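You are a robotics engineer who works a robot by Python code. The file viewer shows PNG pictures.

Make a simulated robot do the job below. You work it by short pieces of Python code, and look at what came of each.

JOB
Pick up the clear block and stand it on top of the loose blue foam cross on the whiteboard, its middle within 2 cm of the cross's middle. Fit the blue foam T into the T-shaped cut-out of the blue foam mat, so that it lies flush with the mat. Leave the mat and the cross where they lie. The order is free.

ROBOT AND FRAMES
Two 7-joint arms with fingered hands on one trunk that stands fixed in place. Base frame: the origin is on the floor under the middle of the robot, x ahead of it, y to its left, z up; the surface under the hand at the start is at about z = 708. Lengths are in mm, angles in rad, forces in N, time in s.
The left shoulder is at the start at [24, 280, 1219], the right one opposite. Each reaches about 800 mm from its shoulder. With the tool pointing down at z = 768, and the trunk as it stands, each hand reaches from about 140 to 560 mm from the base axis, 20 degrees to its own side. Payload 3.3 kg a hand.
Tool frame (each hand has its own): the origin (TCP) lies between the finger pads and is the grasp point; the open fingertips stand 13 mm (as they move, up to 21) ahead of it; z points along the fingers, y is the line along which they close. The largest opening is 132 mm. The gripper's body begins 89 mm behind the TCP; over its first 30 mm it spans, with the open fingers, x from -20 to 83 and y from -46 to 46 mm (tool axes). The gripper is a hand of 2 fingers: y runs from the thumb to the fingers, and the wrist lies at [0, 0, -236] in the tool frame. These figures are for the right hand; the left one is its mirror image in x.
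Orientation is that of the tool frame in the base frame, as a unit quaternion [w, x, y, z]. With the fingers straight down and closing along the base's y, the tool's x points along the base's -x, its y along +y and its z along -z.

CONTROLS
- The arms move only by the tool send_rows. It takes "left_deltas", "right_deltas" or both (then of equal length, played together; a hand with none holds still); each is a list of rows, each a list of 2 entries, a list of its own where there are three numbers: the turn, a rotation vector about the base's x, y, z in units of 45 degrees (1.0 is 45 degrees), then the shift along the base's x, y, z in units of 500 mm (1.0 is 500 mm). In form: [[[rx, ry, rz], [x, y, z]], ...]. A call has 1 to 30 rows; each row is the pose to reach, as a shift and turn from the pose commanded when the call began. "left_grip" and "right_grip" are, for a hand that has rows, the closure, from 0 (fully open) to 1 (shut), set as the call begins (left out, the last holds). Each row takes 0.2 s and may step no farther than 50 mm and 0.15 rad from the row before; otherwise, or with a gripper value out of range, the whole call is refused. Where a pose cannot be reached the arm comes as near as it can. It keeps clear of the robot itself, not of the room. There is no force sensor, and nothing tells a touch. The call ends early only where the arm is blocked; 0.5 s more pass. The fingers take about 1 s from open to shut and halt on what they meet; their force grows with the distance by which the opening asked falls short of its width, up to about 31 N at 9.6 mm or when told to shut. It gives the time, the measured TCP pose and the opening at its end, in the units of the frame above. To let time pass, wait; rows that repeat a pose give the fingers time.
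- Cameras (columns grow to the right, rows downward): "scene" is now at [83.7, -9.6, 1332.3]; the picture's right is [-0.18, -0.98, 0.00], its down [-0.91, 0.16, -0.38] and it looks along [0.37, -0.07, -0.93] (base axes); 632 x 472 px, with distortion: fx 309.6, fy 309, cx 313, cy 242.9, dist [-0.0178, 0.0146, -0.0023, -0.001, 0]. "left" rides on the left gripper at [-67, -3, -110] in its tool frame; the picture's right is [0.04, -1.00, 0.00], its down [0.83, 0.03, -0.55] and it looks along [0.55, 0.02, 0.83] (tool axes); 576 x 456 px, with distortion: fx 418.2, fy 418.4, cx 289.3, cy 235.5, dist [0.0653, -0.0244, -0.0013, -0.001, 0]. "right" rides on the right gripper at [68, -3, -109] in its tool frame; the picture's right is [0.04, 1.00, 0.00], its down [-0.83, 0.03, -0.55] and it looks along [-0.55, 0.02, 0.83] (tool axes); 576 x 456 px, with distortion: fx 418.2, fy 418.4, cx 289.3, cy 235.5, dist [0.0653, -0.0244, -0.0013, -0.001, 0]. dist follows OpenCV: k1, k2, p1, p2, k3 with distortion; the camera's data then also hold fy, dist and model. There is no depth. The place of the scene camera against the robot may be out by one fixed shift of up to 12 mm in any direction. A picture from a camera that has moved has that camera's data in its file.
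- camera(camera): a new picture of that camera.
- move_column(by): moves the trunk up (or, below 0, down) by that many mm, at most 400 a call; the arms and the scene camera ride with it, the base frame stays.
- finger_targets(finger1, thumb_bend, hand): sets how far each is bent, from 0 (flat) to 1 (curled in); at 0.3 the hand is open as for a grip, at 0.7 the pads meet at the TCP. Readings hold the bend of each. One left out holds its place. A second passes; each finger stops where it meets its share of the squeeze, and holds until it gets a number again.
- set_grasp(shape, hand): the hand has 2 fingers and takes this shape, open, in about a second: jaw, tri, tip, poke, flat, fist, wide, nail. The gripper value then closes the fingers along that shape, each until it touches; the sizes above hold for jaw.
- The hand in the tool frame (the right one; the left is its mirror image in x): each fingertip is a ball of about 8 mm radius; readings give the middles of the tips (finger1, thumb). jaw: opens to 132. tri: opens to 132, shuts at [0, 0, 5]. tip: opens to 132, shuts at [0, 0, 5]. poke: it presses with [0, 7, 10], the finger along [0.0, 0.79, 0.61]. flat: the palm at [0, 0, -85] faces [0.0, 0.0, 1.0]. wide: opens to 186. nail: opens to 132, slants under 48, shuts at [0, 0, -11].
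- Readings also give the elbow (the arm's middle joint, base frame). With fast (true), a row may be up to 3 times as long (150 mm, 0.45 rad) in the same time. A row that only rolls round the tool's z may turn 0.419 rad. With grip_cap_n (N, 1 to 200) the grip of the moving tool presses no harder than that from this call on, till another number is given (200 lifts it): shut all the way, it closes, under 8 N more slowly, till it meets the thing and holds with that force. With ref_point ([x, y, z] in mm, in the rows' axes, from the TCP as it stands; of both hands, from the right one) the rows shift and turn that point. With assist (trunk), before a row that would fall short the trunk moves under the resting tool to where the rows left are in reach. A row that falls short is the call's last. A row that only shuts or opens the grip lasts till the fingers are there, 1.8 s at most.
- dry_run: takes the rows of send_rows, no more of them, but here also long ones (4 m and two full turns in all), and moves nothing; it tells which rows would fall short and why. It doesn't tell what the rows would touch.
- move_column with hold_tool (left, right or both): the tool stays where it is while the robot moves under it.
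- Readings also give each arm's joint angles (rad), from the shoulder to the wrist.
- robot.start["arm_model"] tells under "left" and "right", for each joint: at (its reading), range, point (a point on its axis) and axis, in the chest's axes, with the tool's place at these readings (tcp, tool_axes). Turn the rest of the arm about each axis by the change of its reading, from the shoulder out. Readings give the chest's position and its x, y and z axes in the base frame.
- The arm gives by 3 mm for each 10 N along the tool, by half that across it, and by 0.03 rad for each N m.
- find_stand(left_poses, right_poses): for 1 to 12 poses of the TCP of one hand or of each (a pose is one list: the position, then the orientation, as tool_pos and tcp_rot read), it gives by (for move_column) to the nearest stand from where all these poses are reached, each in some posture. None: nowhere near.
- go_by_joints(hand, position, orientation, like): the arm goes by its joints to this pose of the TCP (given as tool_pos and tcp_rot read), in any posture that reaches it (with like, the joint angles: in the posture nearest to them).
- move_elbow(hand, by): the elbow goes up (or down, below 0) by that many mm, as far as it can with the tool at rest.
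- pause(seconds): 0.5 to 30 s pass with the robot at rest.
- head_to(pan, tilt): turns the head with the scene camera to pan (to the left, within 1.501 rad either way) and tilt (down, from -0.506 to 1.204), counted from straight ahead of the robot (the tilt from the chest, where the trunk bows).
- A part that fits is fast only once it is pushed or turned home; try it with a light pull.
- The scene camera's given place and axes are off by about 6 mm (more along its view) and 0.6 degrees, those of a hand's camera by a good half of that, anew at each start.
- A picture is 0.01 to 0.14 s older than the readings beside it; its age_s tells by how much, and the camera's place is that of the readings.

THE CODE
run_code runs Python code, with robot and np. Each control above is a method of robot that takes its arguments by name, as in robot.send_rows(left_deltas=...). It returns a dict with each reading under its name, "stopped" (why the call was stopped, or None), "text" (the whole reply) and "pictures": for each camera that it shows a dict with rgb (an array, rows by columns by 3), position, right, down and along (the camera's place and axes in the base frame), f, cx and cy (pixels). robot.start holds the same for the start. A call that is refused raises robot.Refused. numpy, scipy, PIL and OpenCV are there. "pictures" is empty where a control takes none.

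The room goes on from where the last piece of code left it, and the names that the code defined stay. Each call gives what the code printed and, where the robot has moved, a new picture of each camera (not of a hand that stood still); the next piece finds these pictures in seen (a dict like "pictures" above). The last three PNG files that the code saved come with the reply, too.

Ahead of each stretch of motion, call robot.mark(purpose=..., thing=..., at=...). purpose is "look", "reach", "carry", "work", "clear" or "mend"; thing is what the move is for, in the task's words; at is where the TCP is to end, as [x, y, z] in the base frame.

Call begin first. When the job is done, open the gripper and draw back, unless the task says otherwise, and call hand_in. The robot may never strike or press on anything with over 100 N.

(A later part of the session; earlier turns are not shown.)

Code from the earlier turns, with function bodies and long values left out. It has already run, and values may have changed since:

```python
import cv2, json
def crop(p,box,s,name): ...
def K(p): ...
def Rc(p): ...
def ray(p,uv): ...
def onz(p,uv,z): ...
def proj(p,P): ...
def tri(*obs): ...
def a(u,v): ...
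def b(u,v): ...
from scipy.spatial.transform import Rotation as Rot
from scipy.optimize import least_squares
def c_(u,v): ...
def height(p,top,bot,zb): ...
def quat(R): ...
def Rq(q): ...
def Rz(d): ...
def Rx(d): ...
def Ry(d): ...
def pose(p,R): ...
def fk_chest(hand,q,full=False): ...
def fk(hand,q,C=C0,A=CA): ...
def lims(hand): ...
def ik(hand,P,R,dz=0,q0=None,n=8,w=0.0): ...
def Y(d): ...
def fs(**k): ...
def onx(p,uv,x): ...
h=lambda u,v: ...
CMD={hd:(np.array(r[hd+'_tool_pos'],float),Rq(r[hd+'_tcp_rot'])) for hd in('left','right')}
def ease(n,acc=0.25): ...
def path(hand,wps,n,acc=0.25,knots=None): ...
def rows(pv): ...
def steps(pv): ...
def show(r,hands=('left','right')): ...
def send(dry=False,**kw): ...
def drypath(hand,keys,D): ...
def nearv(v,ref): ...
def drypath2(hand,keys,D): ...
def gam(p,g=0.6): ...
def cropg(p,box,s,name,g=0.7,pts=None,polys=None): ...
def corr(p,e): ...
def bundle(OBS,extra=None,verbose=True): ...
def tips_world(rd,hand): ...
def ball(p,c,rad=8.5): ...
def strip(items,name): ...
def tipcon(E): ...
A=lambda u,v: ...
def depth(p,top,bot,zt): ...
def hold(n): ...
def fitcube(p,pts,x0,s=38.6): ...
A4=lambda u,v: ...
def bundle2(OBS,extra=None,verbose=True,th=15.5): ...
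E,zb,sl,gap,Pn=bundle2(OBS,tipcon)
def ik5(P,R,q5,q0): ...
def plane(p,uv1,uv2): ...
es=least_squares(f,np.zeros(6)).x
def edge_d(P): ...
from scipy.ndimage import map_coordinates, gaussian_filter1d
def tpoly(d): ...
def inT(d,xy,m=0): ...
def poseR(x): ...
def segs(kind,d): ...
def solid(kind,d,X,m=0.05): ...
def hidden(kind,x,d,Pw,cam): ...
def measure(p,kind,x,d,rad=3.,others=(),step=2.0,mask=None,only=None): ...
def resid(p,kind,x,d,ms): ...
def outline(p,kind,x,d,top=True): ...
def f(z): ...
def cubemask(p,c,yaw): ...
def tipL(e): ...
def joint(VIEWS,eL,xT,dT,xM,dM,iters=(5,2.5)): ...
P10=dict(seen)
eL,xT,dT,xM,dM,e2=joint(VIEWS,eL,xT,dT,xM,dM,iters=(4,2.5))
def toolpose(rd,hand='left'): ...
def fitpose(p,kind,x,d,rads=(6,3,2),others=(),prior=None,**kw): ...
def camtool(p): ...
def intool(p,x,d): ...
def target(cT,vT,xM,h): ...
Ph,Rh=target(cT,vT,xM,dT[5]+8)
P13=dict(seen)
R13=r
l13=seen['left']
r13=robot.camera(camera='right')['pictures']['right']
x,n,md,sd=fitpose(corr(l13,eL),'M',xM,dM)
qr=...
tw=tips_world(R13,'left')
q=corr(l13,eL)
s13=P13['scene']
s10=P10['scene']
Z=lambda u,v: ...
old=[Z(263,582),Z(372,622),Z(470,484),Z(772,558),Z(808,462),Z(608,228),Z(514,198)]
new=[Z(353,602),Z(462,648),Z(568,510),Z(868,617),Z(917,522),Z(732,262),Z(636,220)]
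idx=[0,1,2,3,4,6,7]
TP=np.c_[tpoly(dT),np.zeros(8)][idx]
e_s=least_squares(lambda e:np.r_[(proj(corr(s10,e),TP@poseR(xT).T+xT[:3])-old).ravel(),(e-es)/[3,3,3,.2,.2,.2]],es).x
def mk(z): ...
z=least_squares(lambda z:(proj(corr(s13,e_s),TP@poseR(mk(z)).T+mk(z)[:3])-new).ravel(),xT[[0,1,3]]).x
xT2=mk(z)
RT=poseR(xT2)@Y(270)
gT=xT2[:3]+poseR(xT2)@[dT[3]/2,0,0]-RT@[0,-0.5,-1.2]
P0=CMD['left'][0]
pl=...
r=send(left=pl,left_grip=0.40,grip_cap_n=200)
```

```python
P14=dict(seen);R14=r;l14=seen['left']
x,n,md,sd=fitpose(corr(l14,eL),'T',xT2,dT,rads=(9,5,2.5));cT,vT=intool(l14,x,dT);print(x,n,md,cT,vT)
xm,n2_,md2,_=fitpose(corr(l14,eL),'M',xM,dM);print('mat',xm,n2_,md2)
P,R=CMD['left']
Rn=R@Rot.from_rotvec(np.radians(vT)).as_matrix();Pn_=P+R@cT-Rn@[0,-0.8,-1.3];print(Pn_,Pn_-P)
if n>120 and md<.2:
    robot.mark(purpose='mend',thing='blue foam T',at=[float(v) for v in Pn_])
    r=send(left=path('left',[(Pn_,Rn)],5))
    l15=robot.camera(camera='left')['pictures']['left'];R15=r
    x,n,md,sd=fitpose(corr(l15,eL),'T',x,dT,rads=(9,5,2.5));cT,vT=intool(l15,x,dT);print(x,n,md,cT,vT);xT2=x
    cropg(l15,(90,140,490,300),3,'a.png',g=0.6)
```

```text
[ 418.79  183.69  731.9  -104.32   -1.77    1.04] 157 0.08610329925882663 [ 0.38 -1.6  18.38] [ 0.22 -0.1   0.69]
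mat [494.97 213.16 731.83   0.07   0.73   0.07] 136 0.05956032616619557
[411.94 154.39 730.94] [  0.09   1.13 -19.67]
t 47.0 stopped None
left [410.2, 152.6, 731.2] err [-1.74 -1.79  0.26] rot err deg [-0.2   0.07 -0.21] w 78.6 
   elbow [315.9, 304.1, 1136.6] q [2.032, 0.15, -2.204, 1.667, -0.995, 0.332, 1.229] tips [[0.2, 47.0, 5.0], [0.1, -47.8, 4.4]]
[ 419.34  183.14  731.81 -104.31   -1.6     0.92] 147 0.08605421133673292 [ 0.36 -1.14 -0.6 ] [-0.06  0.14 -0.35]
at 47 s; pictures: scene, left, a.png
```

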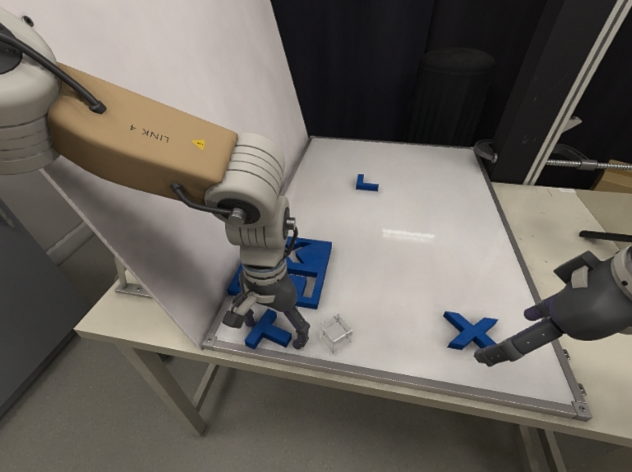

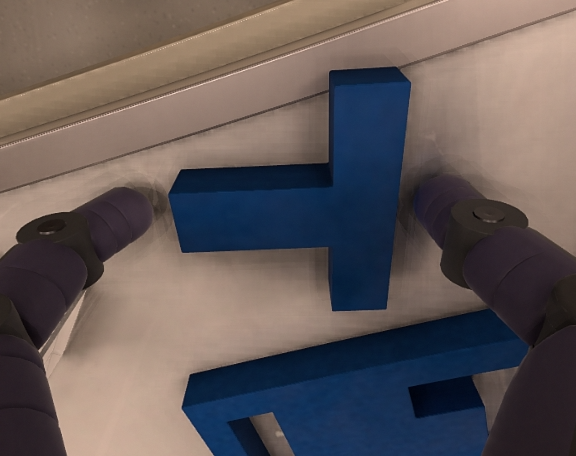

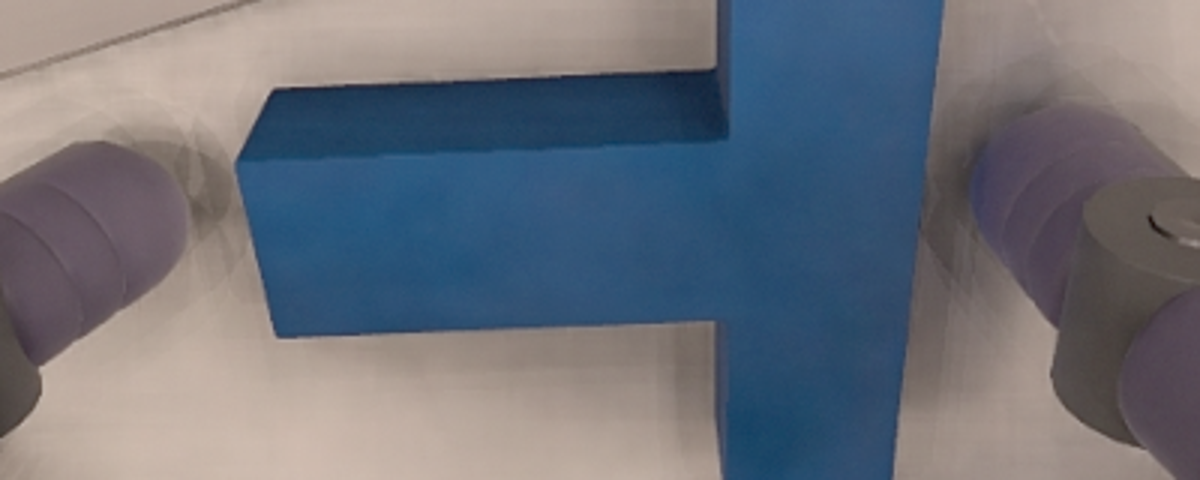

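```python
P,R=CMD['left']
robot.mark(purpose='mend',thing='blue foam T',at=[float(v) for v in P-[0,0,1]])
pl=path('left',[(P+[0.3,0,-1.1],R)],1,acc=0)
pl=(np.vstack([pl[0]]*6),np.vstack([pl[1]]*6))
r=send(left=pl,left_grip=1.0,grip_cap_n=6);print(r['left_bend'])
l16=robot.camera(camera='left')['pictures']['left'];R16=r
x,n,md,sd=fitpose(corr(l16,eL),'T',xT2,dT,rads=(9,5,2.5));cT,vT=intool(l16,x,dT);print(x,n,md,cT,vT)
cropg(l16,(90,140,490,300),3,'a.png',g=0.6)
```

```text
t 48.3 stopped None
left [409.7, 153.1, 729.5] err [-2.54 -1.29 -0.34] rot err deg [-0.2   0.07 -0.21] w 60.6 
   elbow [318.0, 303.0, 1134.6] q [2.028, 0.152, -2.204, 1.669, -0.995, 0.326, 1.229] tips [[0.4, 38.1, 4.6], [0.2, -39.6, 4.3]]
[0.52, 0.52]
[ 418.6   184.4   732.84 -103.93   -1.68    0.85] 141 0.09757308721484752 [ 0.61 -0.05 -2.15] [-0.04  0.   -0.66]
at 48 s; pictures: scene, left, a.png
```

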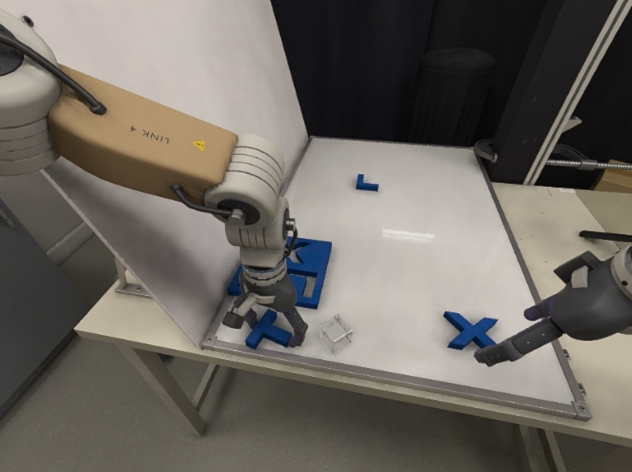

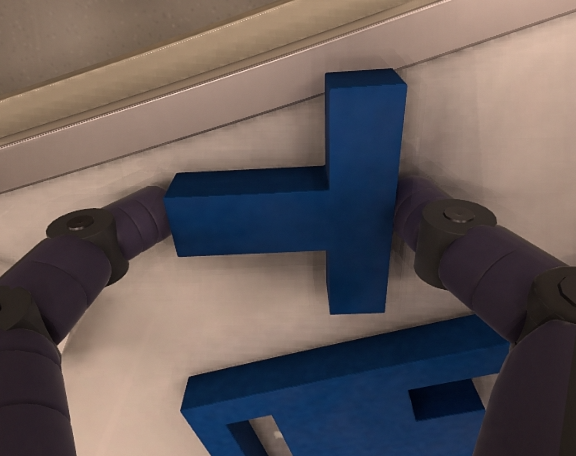

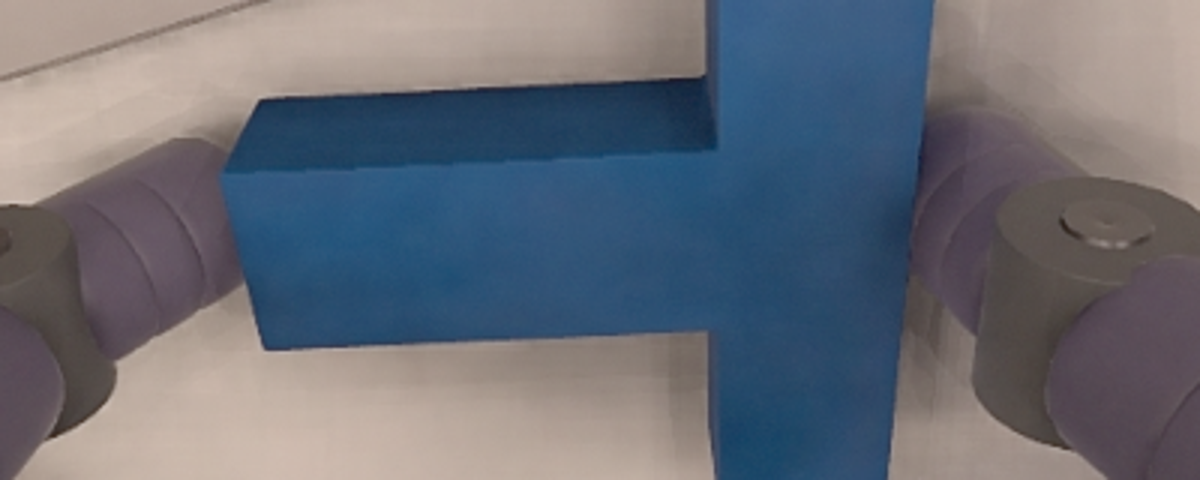

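```python
def Tinworld(p,cT,vT):
    P,R=camtool(p);RTw=R@Rot.from_rotvec(np.radians(vT)).as_matrix()@Y(270).T
    e=Rot.from_matrix(RTw).as_euler('ZXY',degrees=True)
    return np.r_[P+R@cT-RTw@[dT[3]/2,0,0],e]
P,R=CMD['left']
robot.mark(purpose='carry',thing='blue foam T',at=[float(v) for v in P+[2,0,28]])
r=send(left=path('left',[(P+[2,0,28],R)],7,acc=.4))
l17=robot.camera(camera='left')['pictures']['left'];R17=r
x,n,md,sd=fitpose(corr(l17,eL),'T',Tinworld(l17,cT,vT),dT,rads=(9,5,2.5));print(x,n,md,intool(l17,x,dT))
```

```text
t 50.0 stopped None
left [413.9, 152.9, 759.0] err [-0.34 -1.49  1.16] rot err deg [-0.2   0.07 -0.21] w 60.0 
   elbow [312.1, 304.8, 1152.4] q [2.087, 0.162, -2.175, 1.669, -1.031, 0.387, 1.218] tips [[-0.3, 38.9, 6.1], [-0.2, -37.9, 4.4]]
[ 421.17  183.87  759.89 -104.02   -1.49    0.56] 142 0.11661461783950786 (array([ 0.59,  0.19, -1.85]), array([-0.36,  0.18, -0.63]))
at 50 s; pictures: scene, left
```

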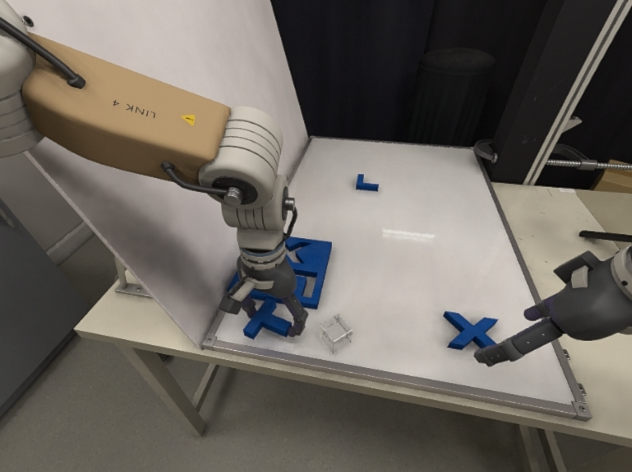

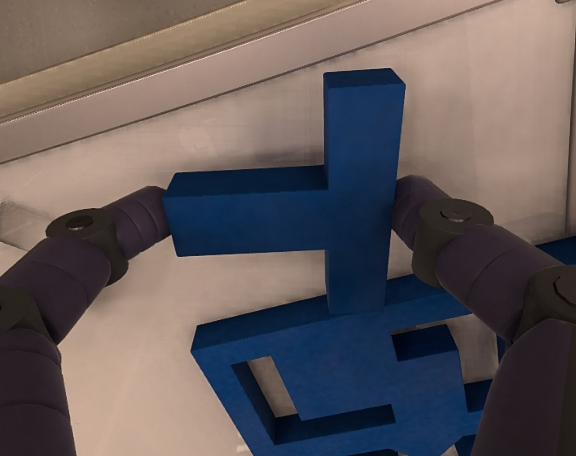

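```python
cT,vT=intool(l17,x,dT)
Ph,Rh=target(cT,vT,xM,dT[5]+6);print(Ph)
P0=CMD['left'][0]
pl=path('left',[((470,180,763),Y(220)),(Ph+[-4,-2,7],Rz(-4)@Rh),(Ph+[1.4,1.0,0],Rh)],24,knots=[0,.47,.9,1],acc=.25)
print(steps(pl))
robot.mark(purpose='carry',thing='blue foam T',at=[float(v) for v in Ph-[0,0,8]])
r=send(left=pl)
l18=robot.camera(camera='left')['pictures']['left'];R18=r
```

```text
[527.99 213.37 753.16]
(np.float64(9.3), np.float64(0.119))
t 55.9 stopped None
left [527.2, 212.1, 753.2] err [-2.19 -2.27  0.04] rot err deg [ 0.17 -0.09  0.08] w 60.0 
   elbow [330.4, 279.5, 1087.2] q [1.838, 0.075, -2.112, 0.798, -1.316, 0.487, 2.297] tips [[-0.3, 38.9, 6.1], [-0.2, -37.9, 4.4]]
at 56 s; pictures: scene, left
```

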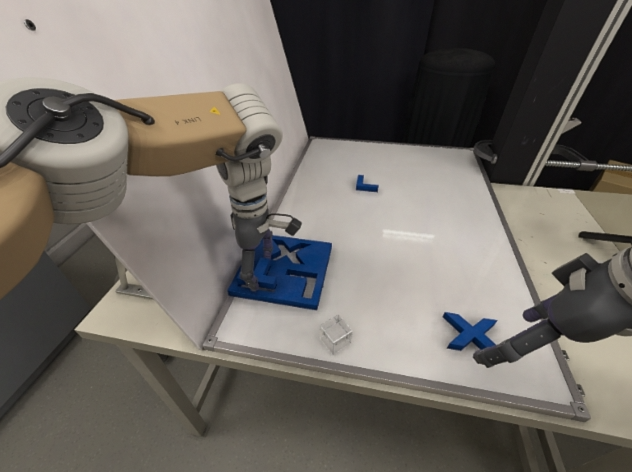

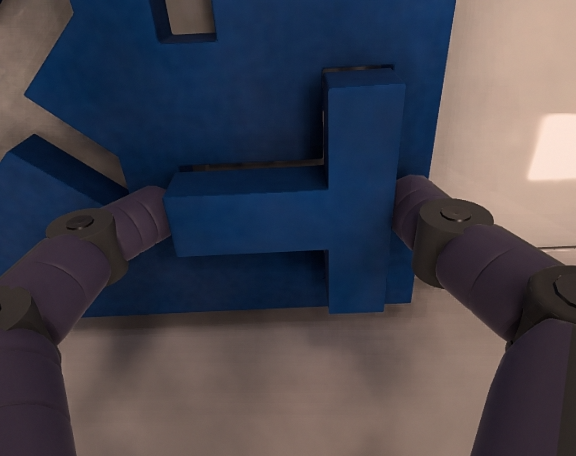

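```python
def both(p,cT,vT,xm0=None,draw=None,rads=(6,3,2)):
    q=corr(p,eL)
    x,n,md,sd=fitpose(q,'T',Tinworld(p,cT,vT),dT,rads=(3,2),prior=[.5,.5,.5,.5,.5,.5])
    xm,n2,md2,sd2=fitpose(q,'M',xM if xm0 is None else xm0,dM,rads=rads,others=[('T',x,dT)],prior=[2,2,1.5,.3,.12,.12])
    print('T',n,round(md,2),intool(p,x,dT),sd,'\nM',xm,n2,round(md2,2),sd2)
    Rm=poseR(xm);c=(x[:3]+poseR(x)@[dT[3]/2,0,-dT[5]]-xm[:3])@Rm-[dM[3]/2,0,0]
    v=np.degrees(Rot.from_matrix(Rm.T@poseR(x)).as_rotvec());print('T bottom centre vs cut-out top centre',c,'rot',v)
    if draw:
        ms=measure(q,'T',x,dT,2)+measure(q,'M',xm,dM,2,[('T',x,dT)])
        cropg(p,(130,30,470,340),4,draw,g=0.5,pts=[m[2] for m in ms],polys=[outline(q,'M',xm,dM)])
    return x,xm,c,v
x18,xm18,c,v=both(l18,cT,vT,draw='a.png')
cropg(l18,(130,30,470,340),4,'b.png',g=0.5)
```

```text
T 122 0.12 (array([ 0.64,  0.22, -1.81]), array([-0.39,  0.02, -0.69])) [0.02 0.04 0.09 0.03 0.08 0.09] 
M [494.47 215.06 730.73   0.2    0.47   0.04] 46 0.13 [0.08 0.09 0.22 0.07 0.17 0.08]
T bottom centre vs cut-out top centre [ 0.95 -2.11  6.07] rot [ 0.1  -0.24  0.02]
at 56 s; pictures: a.png, b.png
```

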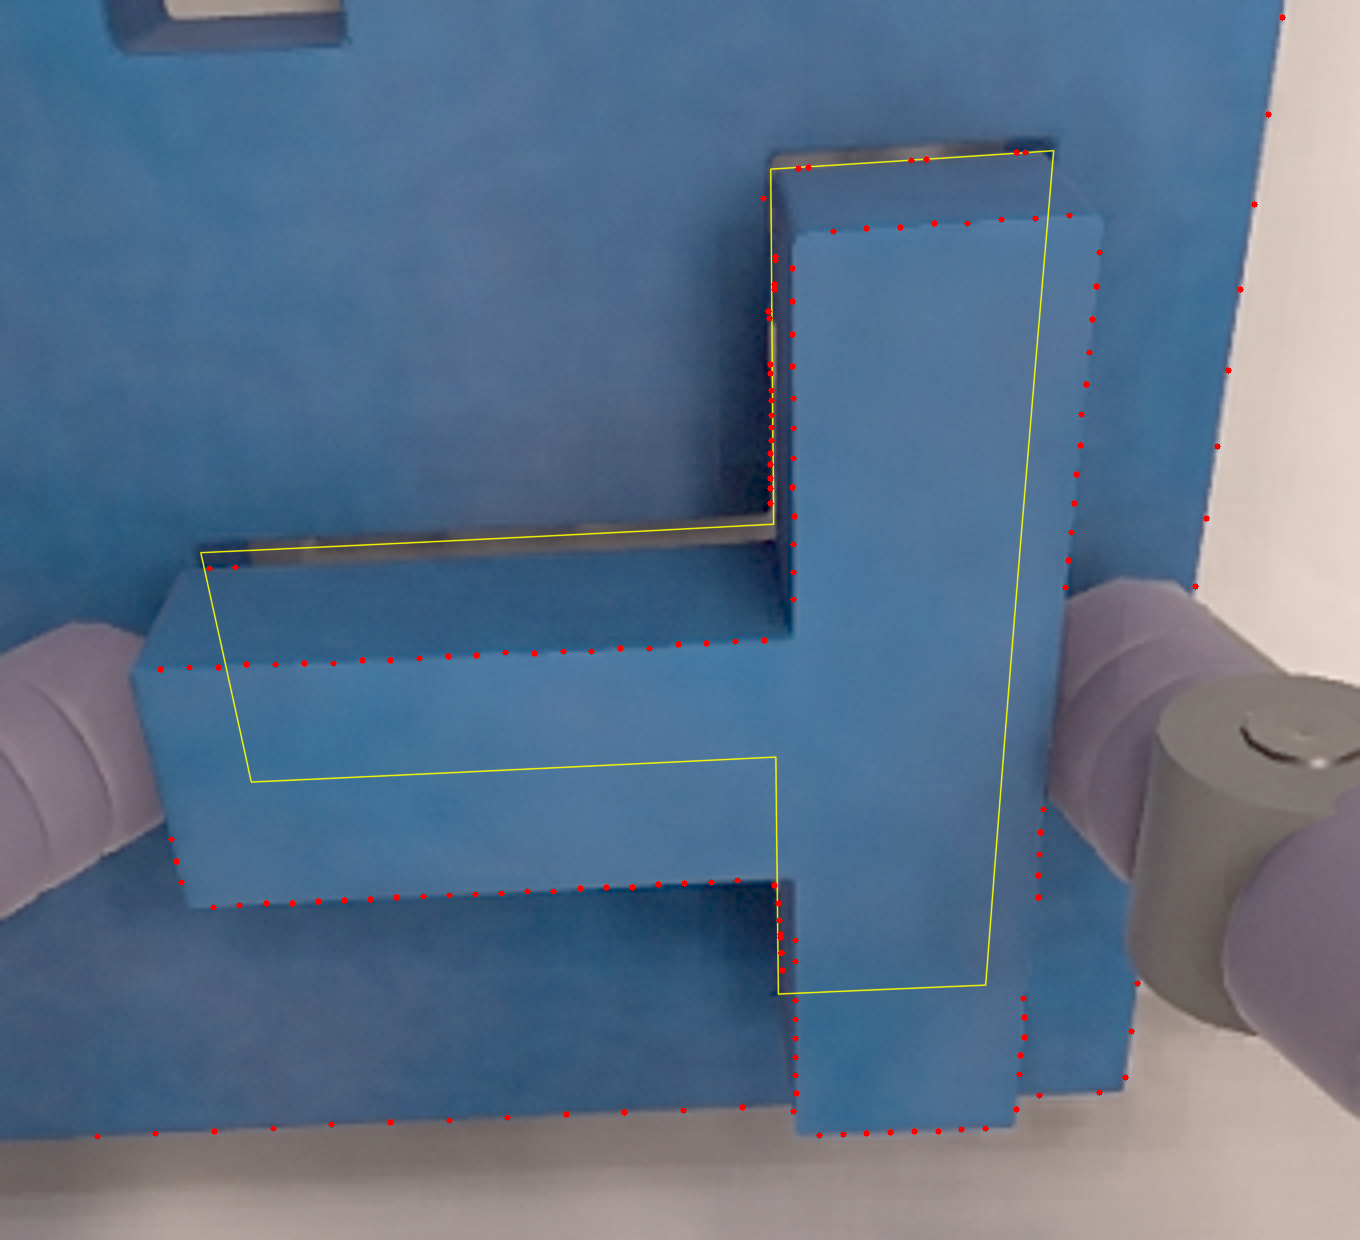

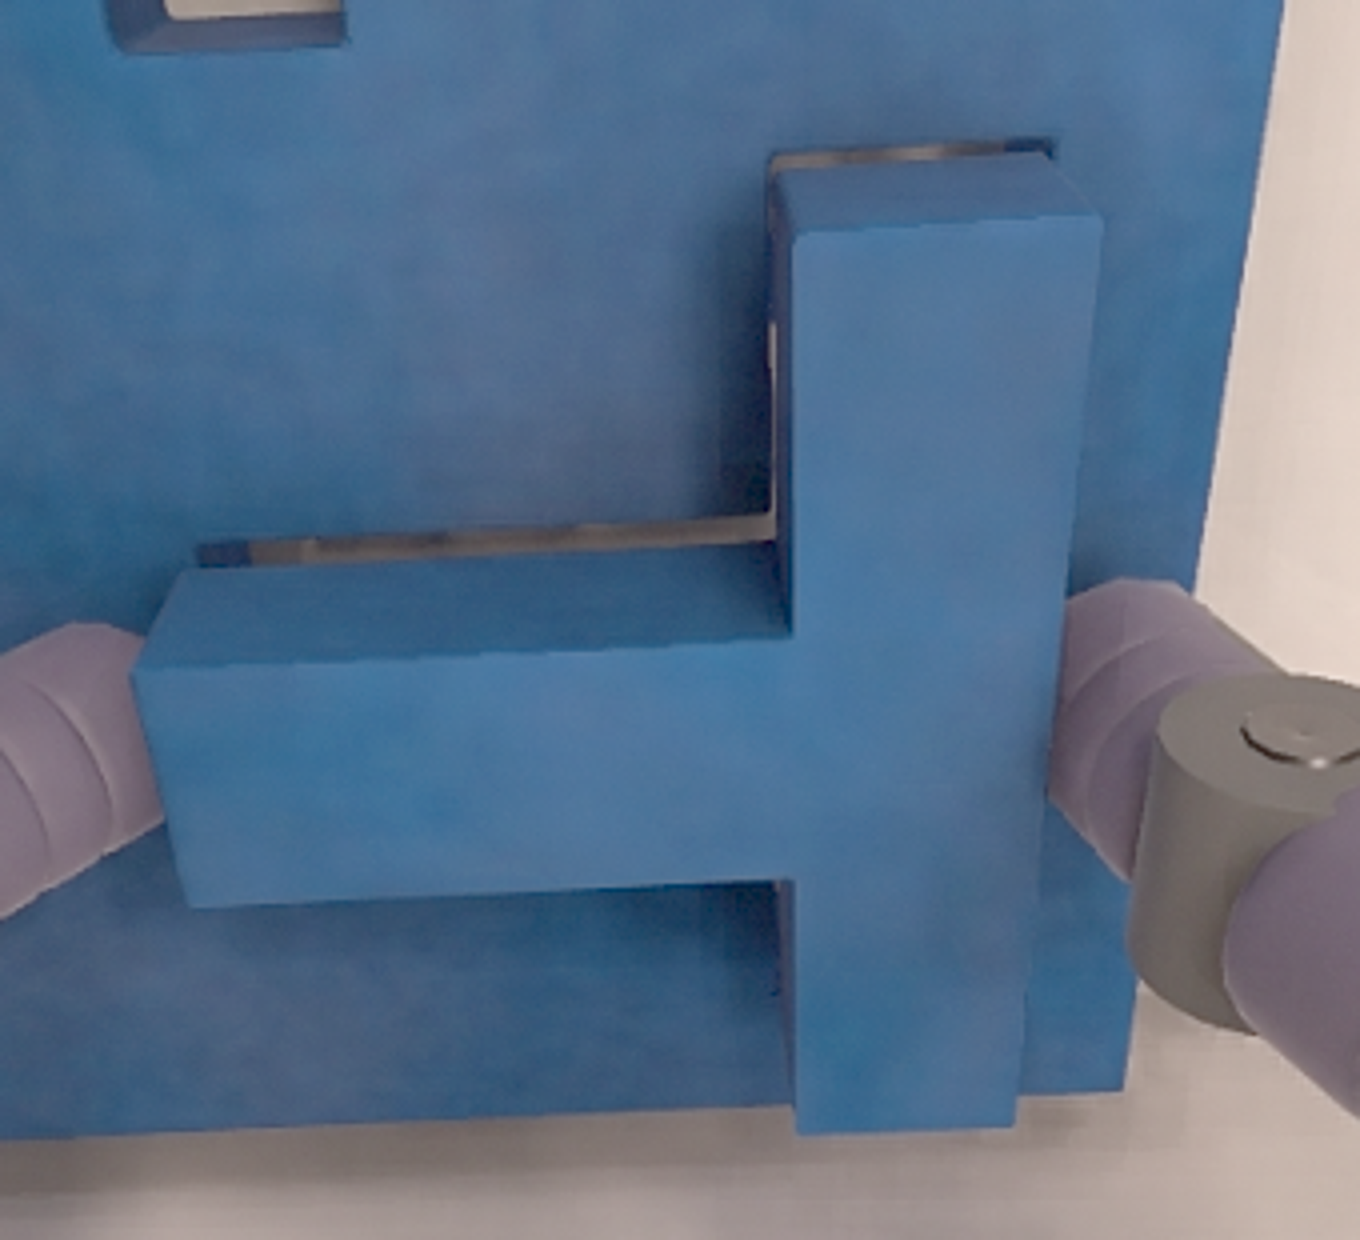

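```python
q13=corr(l13,eL)
xm13,n,md,sd=fitpose(q13,'M',xM,dM,prior=[2,2,1.5,.3,.12,.12]);print(xm13,n,md,sd)
def onmat(p,uv,xm):
    o,d=ray(p,uv);R=poseR(xm);o=(o-xm[:3])@R;d=d@R;return o-d*o[2]/d[2]
def edge_at(img,uv,n,rad=2.5):
    ss=np.arange(-rad-2,rad+2.01,.25);tg=np.array([n[1],-n[0]])
    Q=uv+ss[:,None,None]*n+np.arange(-2,2.1,1)[None,:,None]*tg
    pr=np.stack([map_coordinates(img[...,c],[Q[...,1],Q[...,0]],order=1,mode='nearest').mean(1) for c in range(3)],1)
    g=np.linalg.norm(gaussian_filter1d(pr,2.5,axis=0,order=1),axis=1)*4
    k=8+np.argmax(g[8:-8])
    if g[k]<3 or k in(8,len(ss)-9): return None
    return uv+(ss[k]+.125*(g[k-1]-g[k+1])/(g[k-1]-2*g[k]+g[k+1]))*n
# edges of the mat's top as seen in the empty-hand picture (pixels)
E13=[((168,6),(168.5,30)),((173,35),(223,32.5)),((226,6),(226.5,28)),((86,7),(44,76)),((45,86),(128,142)),((132,150),(146,205)),((50,125),(141,207)),((6,166),(20,144)),((333,61.5),(391,58.5)),((194,153.5),(321,149)),((454,8),(434,165)),((5,305),(50,304)),((165,300),(335,294))]
img=l13['rgb'].astype(float);MPTS=[]
for j,(a_,b_) in enumerate(E13):
    a_=np.array(a_,float);b_=np.array(b_,float);L_=np.linalg.norm(b_-a_);tg=(b_-a_)/L_;n=np.array([-tg[1],tg[0]])
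    pts=[edge_at(img,a_+t*tg,n,3.5) for t in np.arange(0,L_,5)];pts=[onmat(q13,p,xm13) for p in pts if p is not None]
    if len(pts)<3: print('few',j);continue
    pts=np.array(pts);vx,vy,x0,y0=cv2.fitLine(pts[:,:2].astype(np.float32),cv2.DIST_HUBER,0,.01,.01).ravel();dv=np.array([vx,vy,0.]);o=np.array([x0,y0,0.])
    print(j,len(pts),np.abs(np.cross(pts-o,dv)[:,2]).max().round(2),o,dv)
    MPTS+=[(j,o+dv*((p-o)@dv),dv) for p in pts]
def fitmat(p,xm0,xTt=None,rads=(7,3,2),skip=()):
    q=corr(p,eL);img=p['rgb'].astype(float);xm=np.array(xm0,float)
    for it,rad in enumerate(rads):
        R=poseR(xm);ms=[]
        for j,P,dv in MPTS:
            if j in skip or(it==0 and j in(8,9)): continue
            Pw=xm[:3]+R@P
            if xTt is not None and hidden('T',xTt,dT,Pw[None],q['position'])[0]: continue
            uv,uv2=proj(q,[Pw,Pw+R@dv]);tg=(uv2-uv)/np.linalg.norm(uv2-uv);n=np.array([-tg[1],tg[0]])
            if not(4<uv[0]<571 and 4<uv[1]<451): continue
            pa=img[max(int(uv[1])-5,0):int(uv[1])+6,max(int(uv[0])-5,0):int(uv[0])+6].reshape(-1,3)
            if j not in(8,9) and ((pa[:,0]>30)&(pa[:,0]<80)&(pa[:,2]>pa[:,1]+4)&(pa[:,0]>pa[:,1]+3)).mean()>.15: continue
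            m=edge_at(img,uv,n,rad if j not in(8,9) else 1.5)
            if m is not None: ms.append((P,m,n,j))
        Pm=np.array([m[0] for m in ms]);U=np.array([m[1] for m in ms]);N=np.array([m[2] for m in ms])
        s=least_squares(lambda z:np.r_[((proj(q,Pm@poseR(z).T+z[:3])-U)*N).sum(1)/.25,(z-np.r_[xM[:3],xm13[3:]])/[3,3,2,.4,.12,.12]],xm,loss='cauchy');xm=s.x
    return xm,ms,np.median(abs(s.fun))*.25,np.sqrt(np.diag(np.linalg.inv(s.jac.T@s.jac)))
def both(p,cT,vT,draw=None,skip=()):
    q=corr(p,eL)
    x,n,md,sd=fitpose(q,'T',Tinworld(p,cT,vT),dT,rads=(3,2),prior=[.5,.5,.5,.5,.5,.5],only=range(8))
    xm,ms,md2,sd2=fitmat(p,xM,x,skip=skip)
    print('T',n,round(md,2),intool(p,x,dT),'\nM',xm,len(ms),round(md2,2),sd2)
    Rm=poseR(xm);c=(x[:3]+poseR(x)@[dT[3]/2,0,-dT[5]]-xm[:3])@Rm-[dM[3]/2,0,0]
    v=np.degrees(Rot.from_matrix(Rm.T@poseR(x)).as_rotvec());print('T bottom centre vs cut-out top centre',c,'rot',v)
    if draw: cropg(p,(0,0,470,340),3,draw,g=0.5,pts=[m[1] for m in ms],polys=[outline(q,'M',xm,dM),outline(q,'T',x,dT)])
    return x,xm,c,v
x18,xm18,c,v=both(l18,cT,vT,draw='a.png')
```

```text
[496.13 213.28 732.03  -0.01   0.76  -0.08] 105 0.13180479829568417 [0.02 0.05 0.08 0.04 0.07 0.06]
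0 5 0.06 [ 64.55 -50.94   0.  ] [0.01 1.   0.  ]
1 11 0.18 [ 56.06 -46.29   0.  ] [1.   0.01 0.  ]
2 5 0.07 [ 48.41 -50.5    0.  ] [0.02 1.   0.  ]
3 17 0.02 [ 93.28 -46.22   0.  ] [0.73 0.68 0.  ]
4 21 0.05 [ 92.96 -22.59   0.  ] [ 0.73 -0.68  0.  ]
5 12 0.07 [84.53 -3.77  0.  ] [0. 1. 0.]
6 4 0.25 [97.1 -6.9  0. ] [ 0.53 -0.85  0.  ]
7 4 0.0 [121.86 -14.01   0.  ] [0.73 0.68 0.  ]
8 12 0.2 [ 10.27 -37.96   0.  ] [1. 0. 0.]
9 26 0.1 [ 43.21 -11.02   0.  ] [ 1. -0.  0.]
10 21 0.04 [-14.53 -37.11   0.  ] [ 0. -1.  0.]
11 10 0.33 [142.55  52.58   0.  ] [1.   0.01 0.  ]
12 31 1.35 [47.99 52.65  0.  ] [1. 0. 0.]
T 106 0.09 (array([ 0.66,  0.21, -1.79]), array([-0.35,  0.04, -0.68])) 
M [494.64 214.02 731.48   0.05   0.77  -0.13] 155 0.08 [0.02 0.03 0.05 0.03 0.03 0.05]
T bottom centre vs cut-out top centre [ 0.78 -0.94  5.19] rot [-0.18 -0.03  0.17]
at 56 s; pictures: a.png
```

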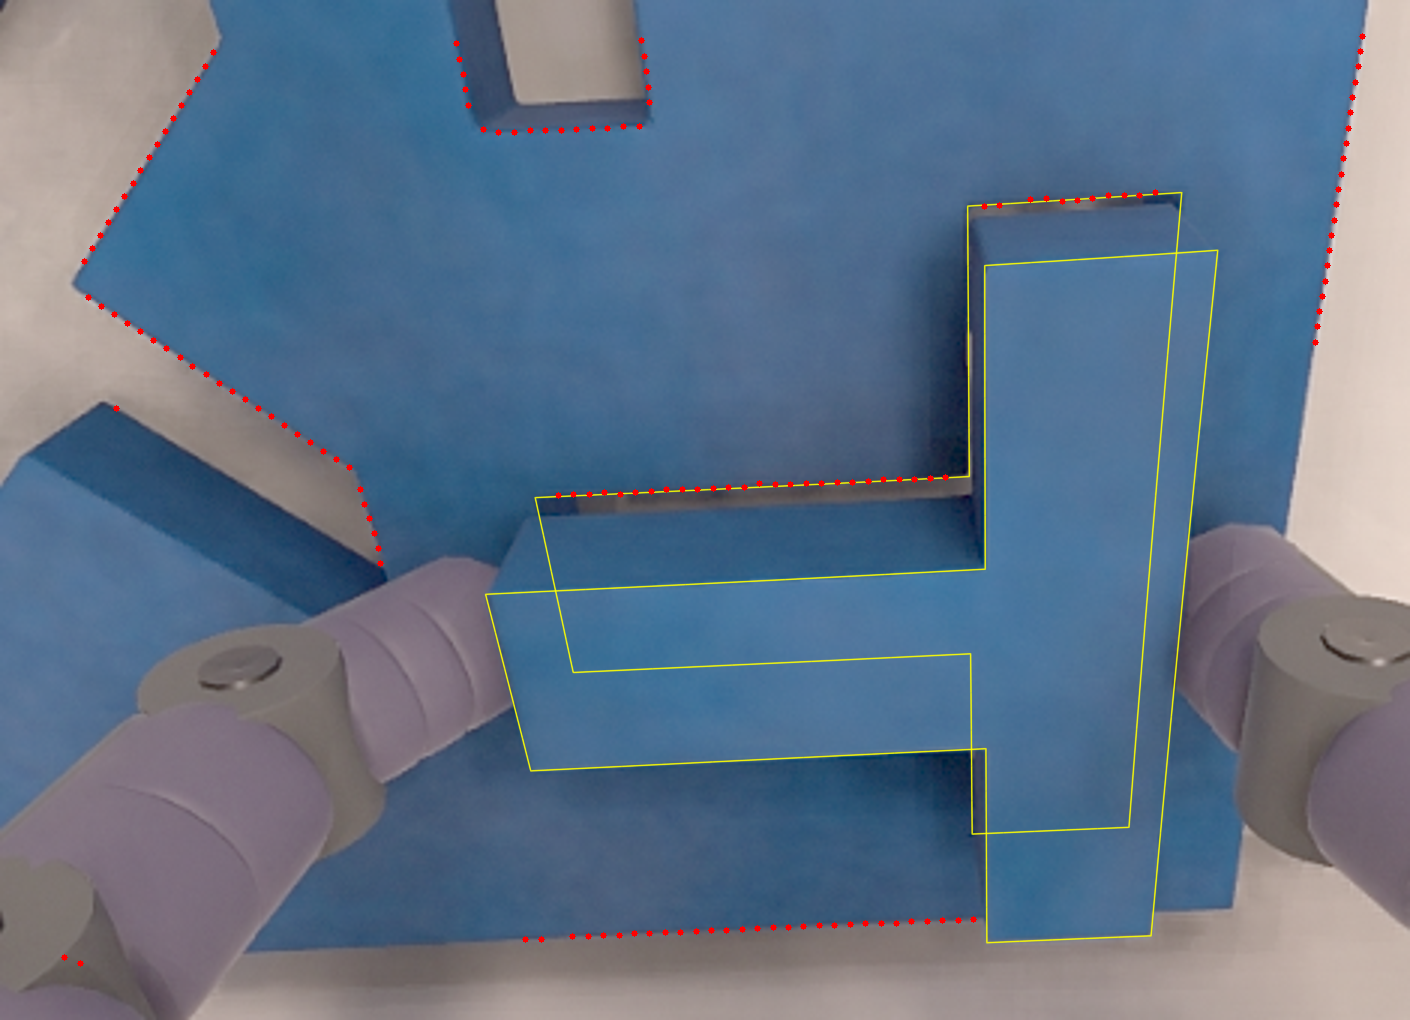

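```python
MPTS=[m for m in MPTS if m[0]!=6]
cT,vT=intool(l18,x18,dT)
P,R=CMD['left'];Rm=poseR(xm18)
robot.mark(purpose='carry',thing='blue foam T',at=[float(v) for v in P+Rm@[-c[0],-c[1],-7.5]])
r=send(left=path('left',[(P+Rm@[-c[0],-c[1],-(c[2]-1.3)],R)],3,acc=0))
l19=robot.camera(camera='left')['pictures']['left'];R19=r
x19,xm19,c,v=both(l19,cT,vT,draw='a.png',skip=(8,9))
```

```text
t 56.7 stopped None
left [528.3, 213.4, 749.3] err [-0.32 -1.96  0.02] rot err deg [ 0.17 -0.09  0.08] w 60.0 
   elbow [328.5, 279.6, 1089.7] q [1.831, 0.082, -2.107, 0.806, -1.311, 0.475, 2.302] tips [[-0.3, 38.9, 6.1], [-0.2, -37.9, 4.4]]
T 110 0.09 (array([ 0.65,  0.2 , -1.79]), array([-0.3 ,  0.01, -0.71])) 
M [495.2  214.17 732.58  -0.03   0.71  -0.14] 117 0.05 [0.03 0.05 0.05 0.03 0.03 0.05]
T bottom centre vs cut-out top centre [-0.07  0.18  1.27] rot [-0.15  0.03  0.24]
at 57 s; pictures: scene, left, a.png
```

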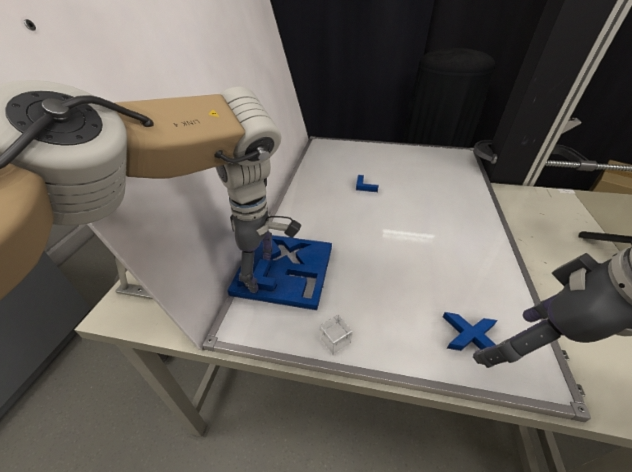

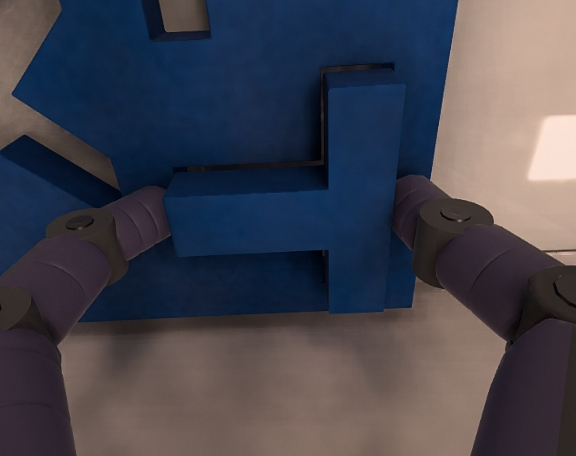

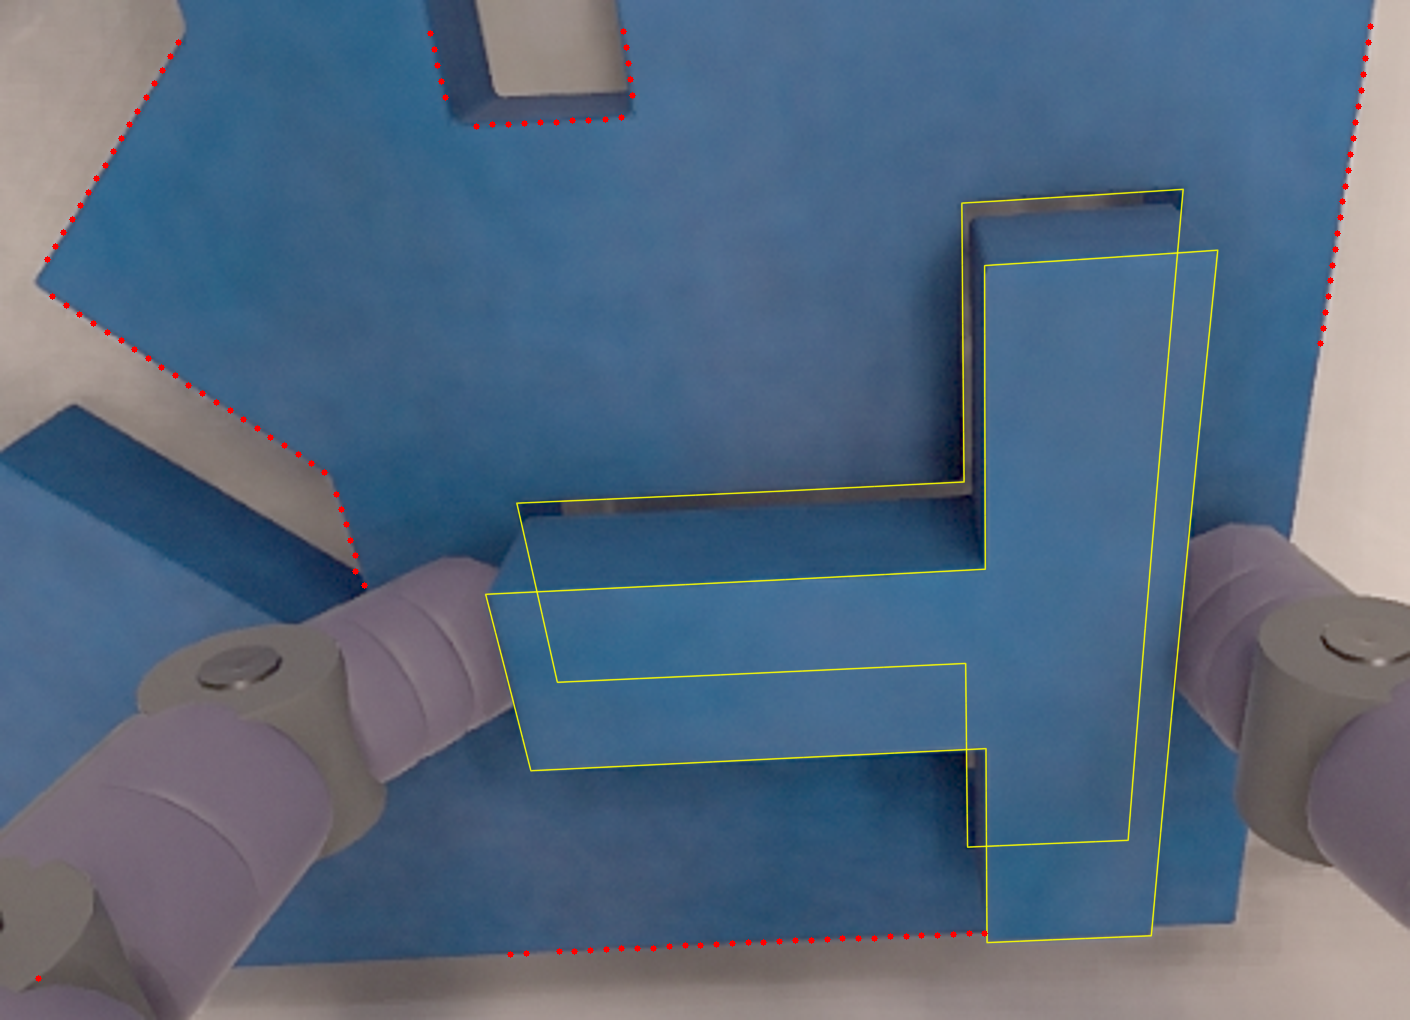

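```python
P,R=CMD['left'];Rm=poseR(xm19)
robot.mark(purpose='carry',thing='blue foam T',at=[float(v) for v in P+Rm@[0,0,-3.2]])
r=send(left=path('left',[(P+Rm@[-c[0],-c[1],-3.2],R)],3,acc=0))
l20=robot.camera(camera='left')['pictures']['left'];R20=r
x20,xm20,c,v=both(l20,cT,vT,draw='a.png',skip=(8,9))
cropg(l20,(130,30,470,340),4,'b.png',g=0.5)
```

```text
t 57.6 stopped None
left [528.7, 214.5, 748.0] err [ 0.   -0.72  1.92] rot err deg [ 0.09 -0.17  0.08] w 60.1 
   elbow [328.5, 280.1, 1084.2] q [1.827, 0.082, -2.107, 0.801, -1.307, 0.473, 2.3] tips [[-0.6, 38.2, 4.6], [0.3, -39.6, 4.6]]
T 113 0.1 (array([ 0.63, -0.04, -1.9 ]), array([-0.44, -0.01, -0.69])) 
M [495.04 214.13 732.44  -0.07   0.74  -0.14] 116 0.04 [0.03 0.05 0.05 0.03 0.03 0.05]
T bottom centre vs cut-out top centre [0.22 0.55 0.45] rot [-0.18 -0.21  0.25]
at 58 s; pictures: scene, a.png, b.png
```

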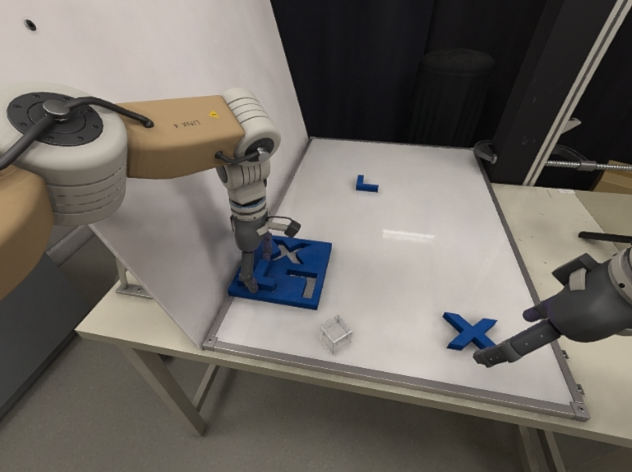

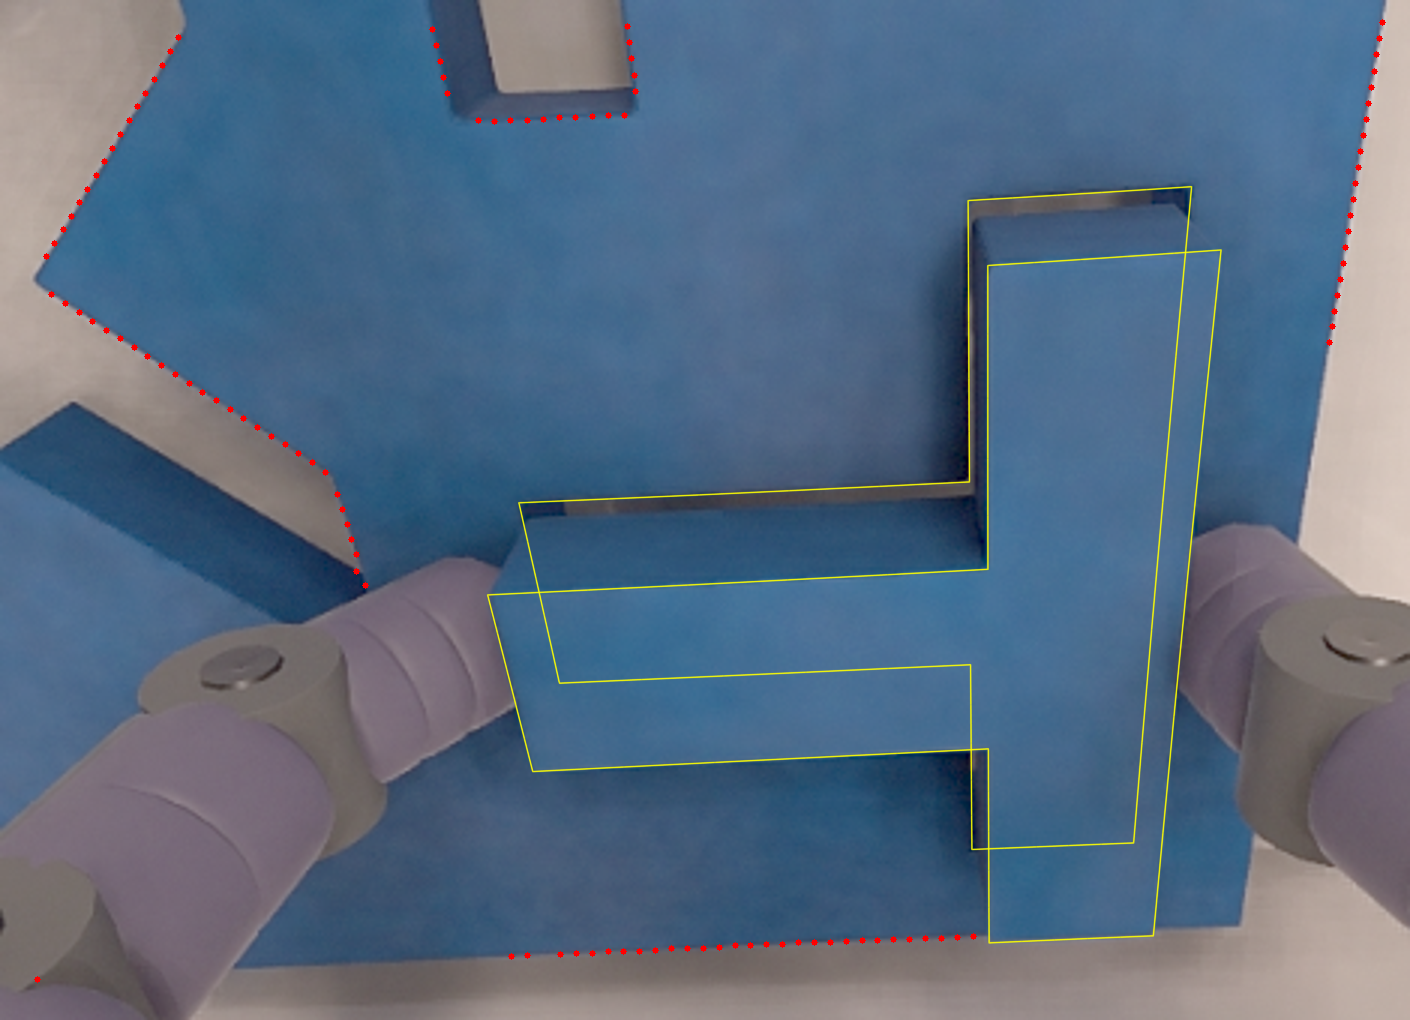

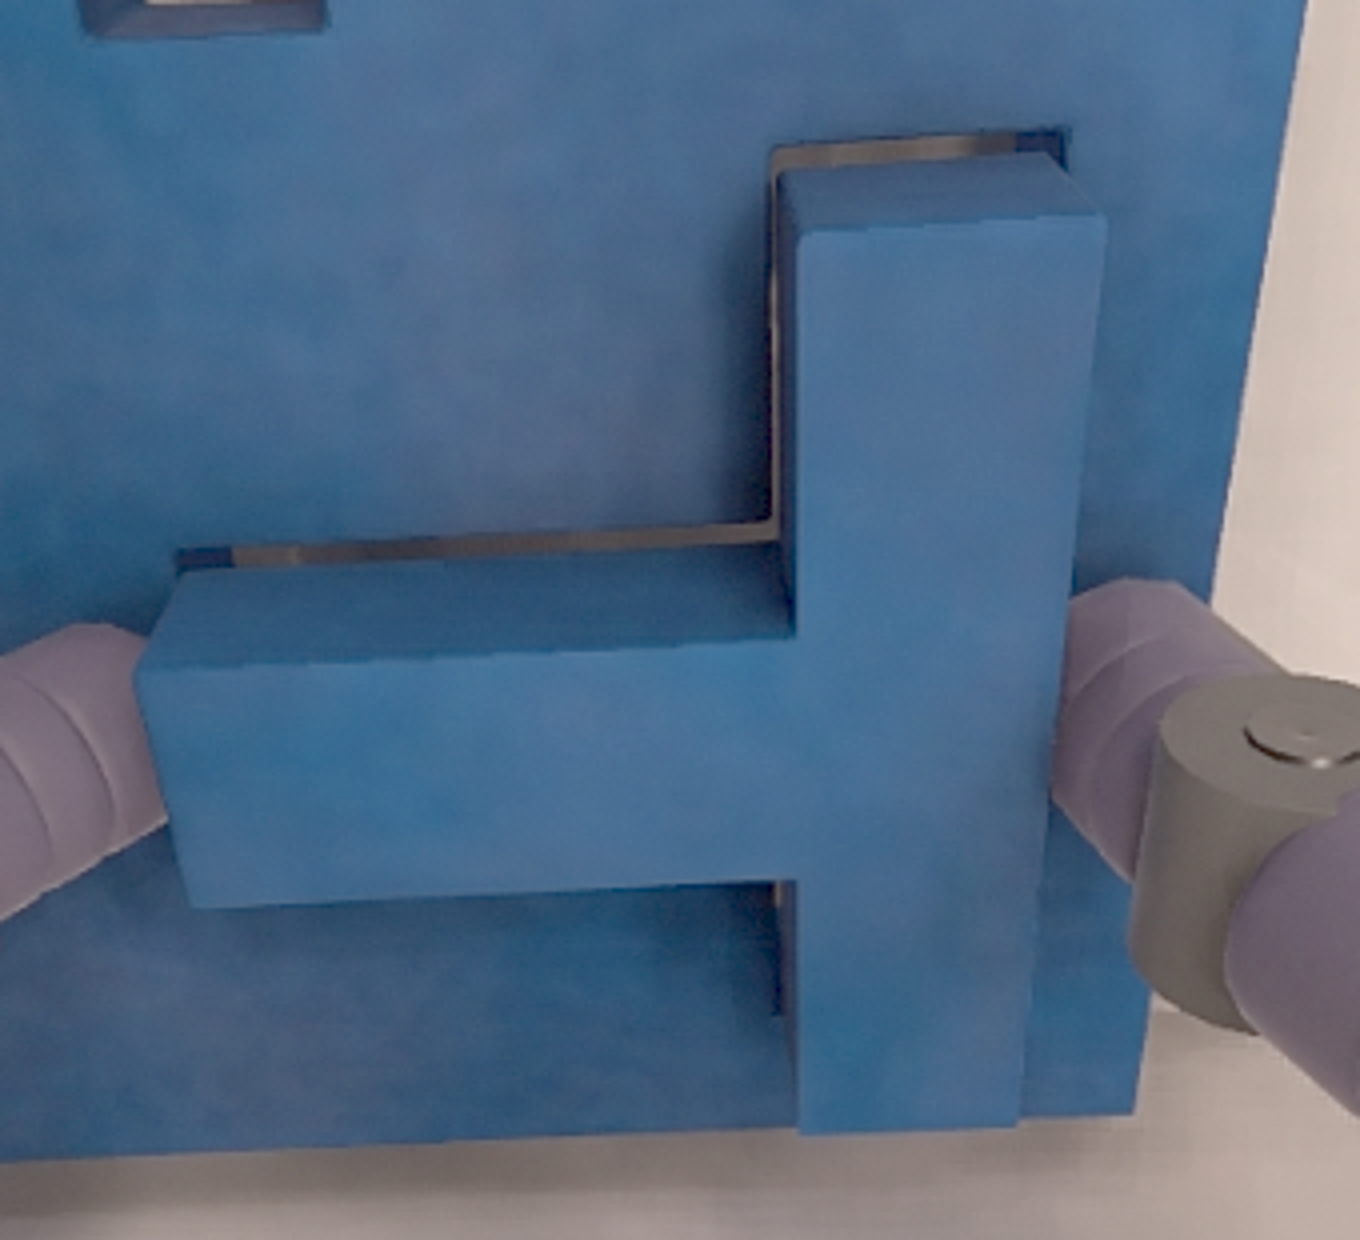

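```python
cT,vT=intool(l20,x20,dT)
P,R=CMD['left'];Rm=poseR(xm20)
robot.mark(purpose='carry',thing='blue foam T',at=[float(v) for v in P+Rm@[0,-.2,2.0]])
pl=path('left',[(P+Rm@[0,-0.2,2.0],Rz(-0.15)@R)],2,acc=0);pl=tuple(np.vstack([a_,a_[-1:],a_[-1:]]) for a_ in pl)
r=send(left=pl,grip_cap_n=2)
l21=robot.camera(camera='left')['pictures']['left'];R21=r
x21,xm21,c,v=both(l21,cT,vT,draw='a.png',skip=(8,9))
```

```text
t 58.9 stopped None
left [528.9, 214.8, 748.5] err [ 0.21 -0.19  0.43] rot err deg [ 0.09 -0.17  0.23] w 61.6 
   elbow [328.5, 280.1, 1084.2] q [1.829, 0.084, -2.107, 0.803, -1.309, 0.475, 2.297] tips [[1.0, 38.7, 6.2], [0.3, -39.6, 4.6]]
T 109 0.11 (array([ 0.67,  0.1 , -1.58]), array([ 0.22,  0.11, -0.64])) 
M [495.99 214.07 732.31  -0.16   0.75  -0.12] 118 0.05 [0.03 0.05 0.05 0.04 0.03 0.05]
T bottom centre vs cut-out top centre [-0.14  0.78  0.69] rot [-0.06  0.41  0.23]
at 59 s; pictures: scene, a.png
```

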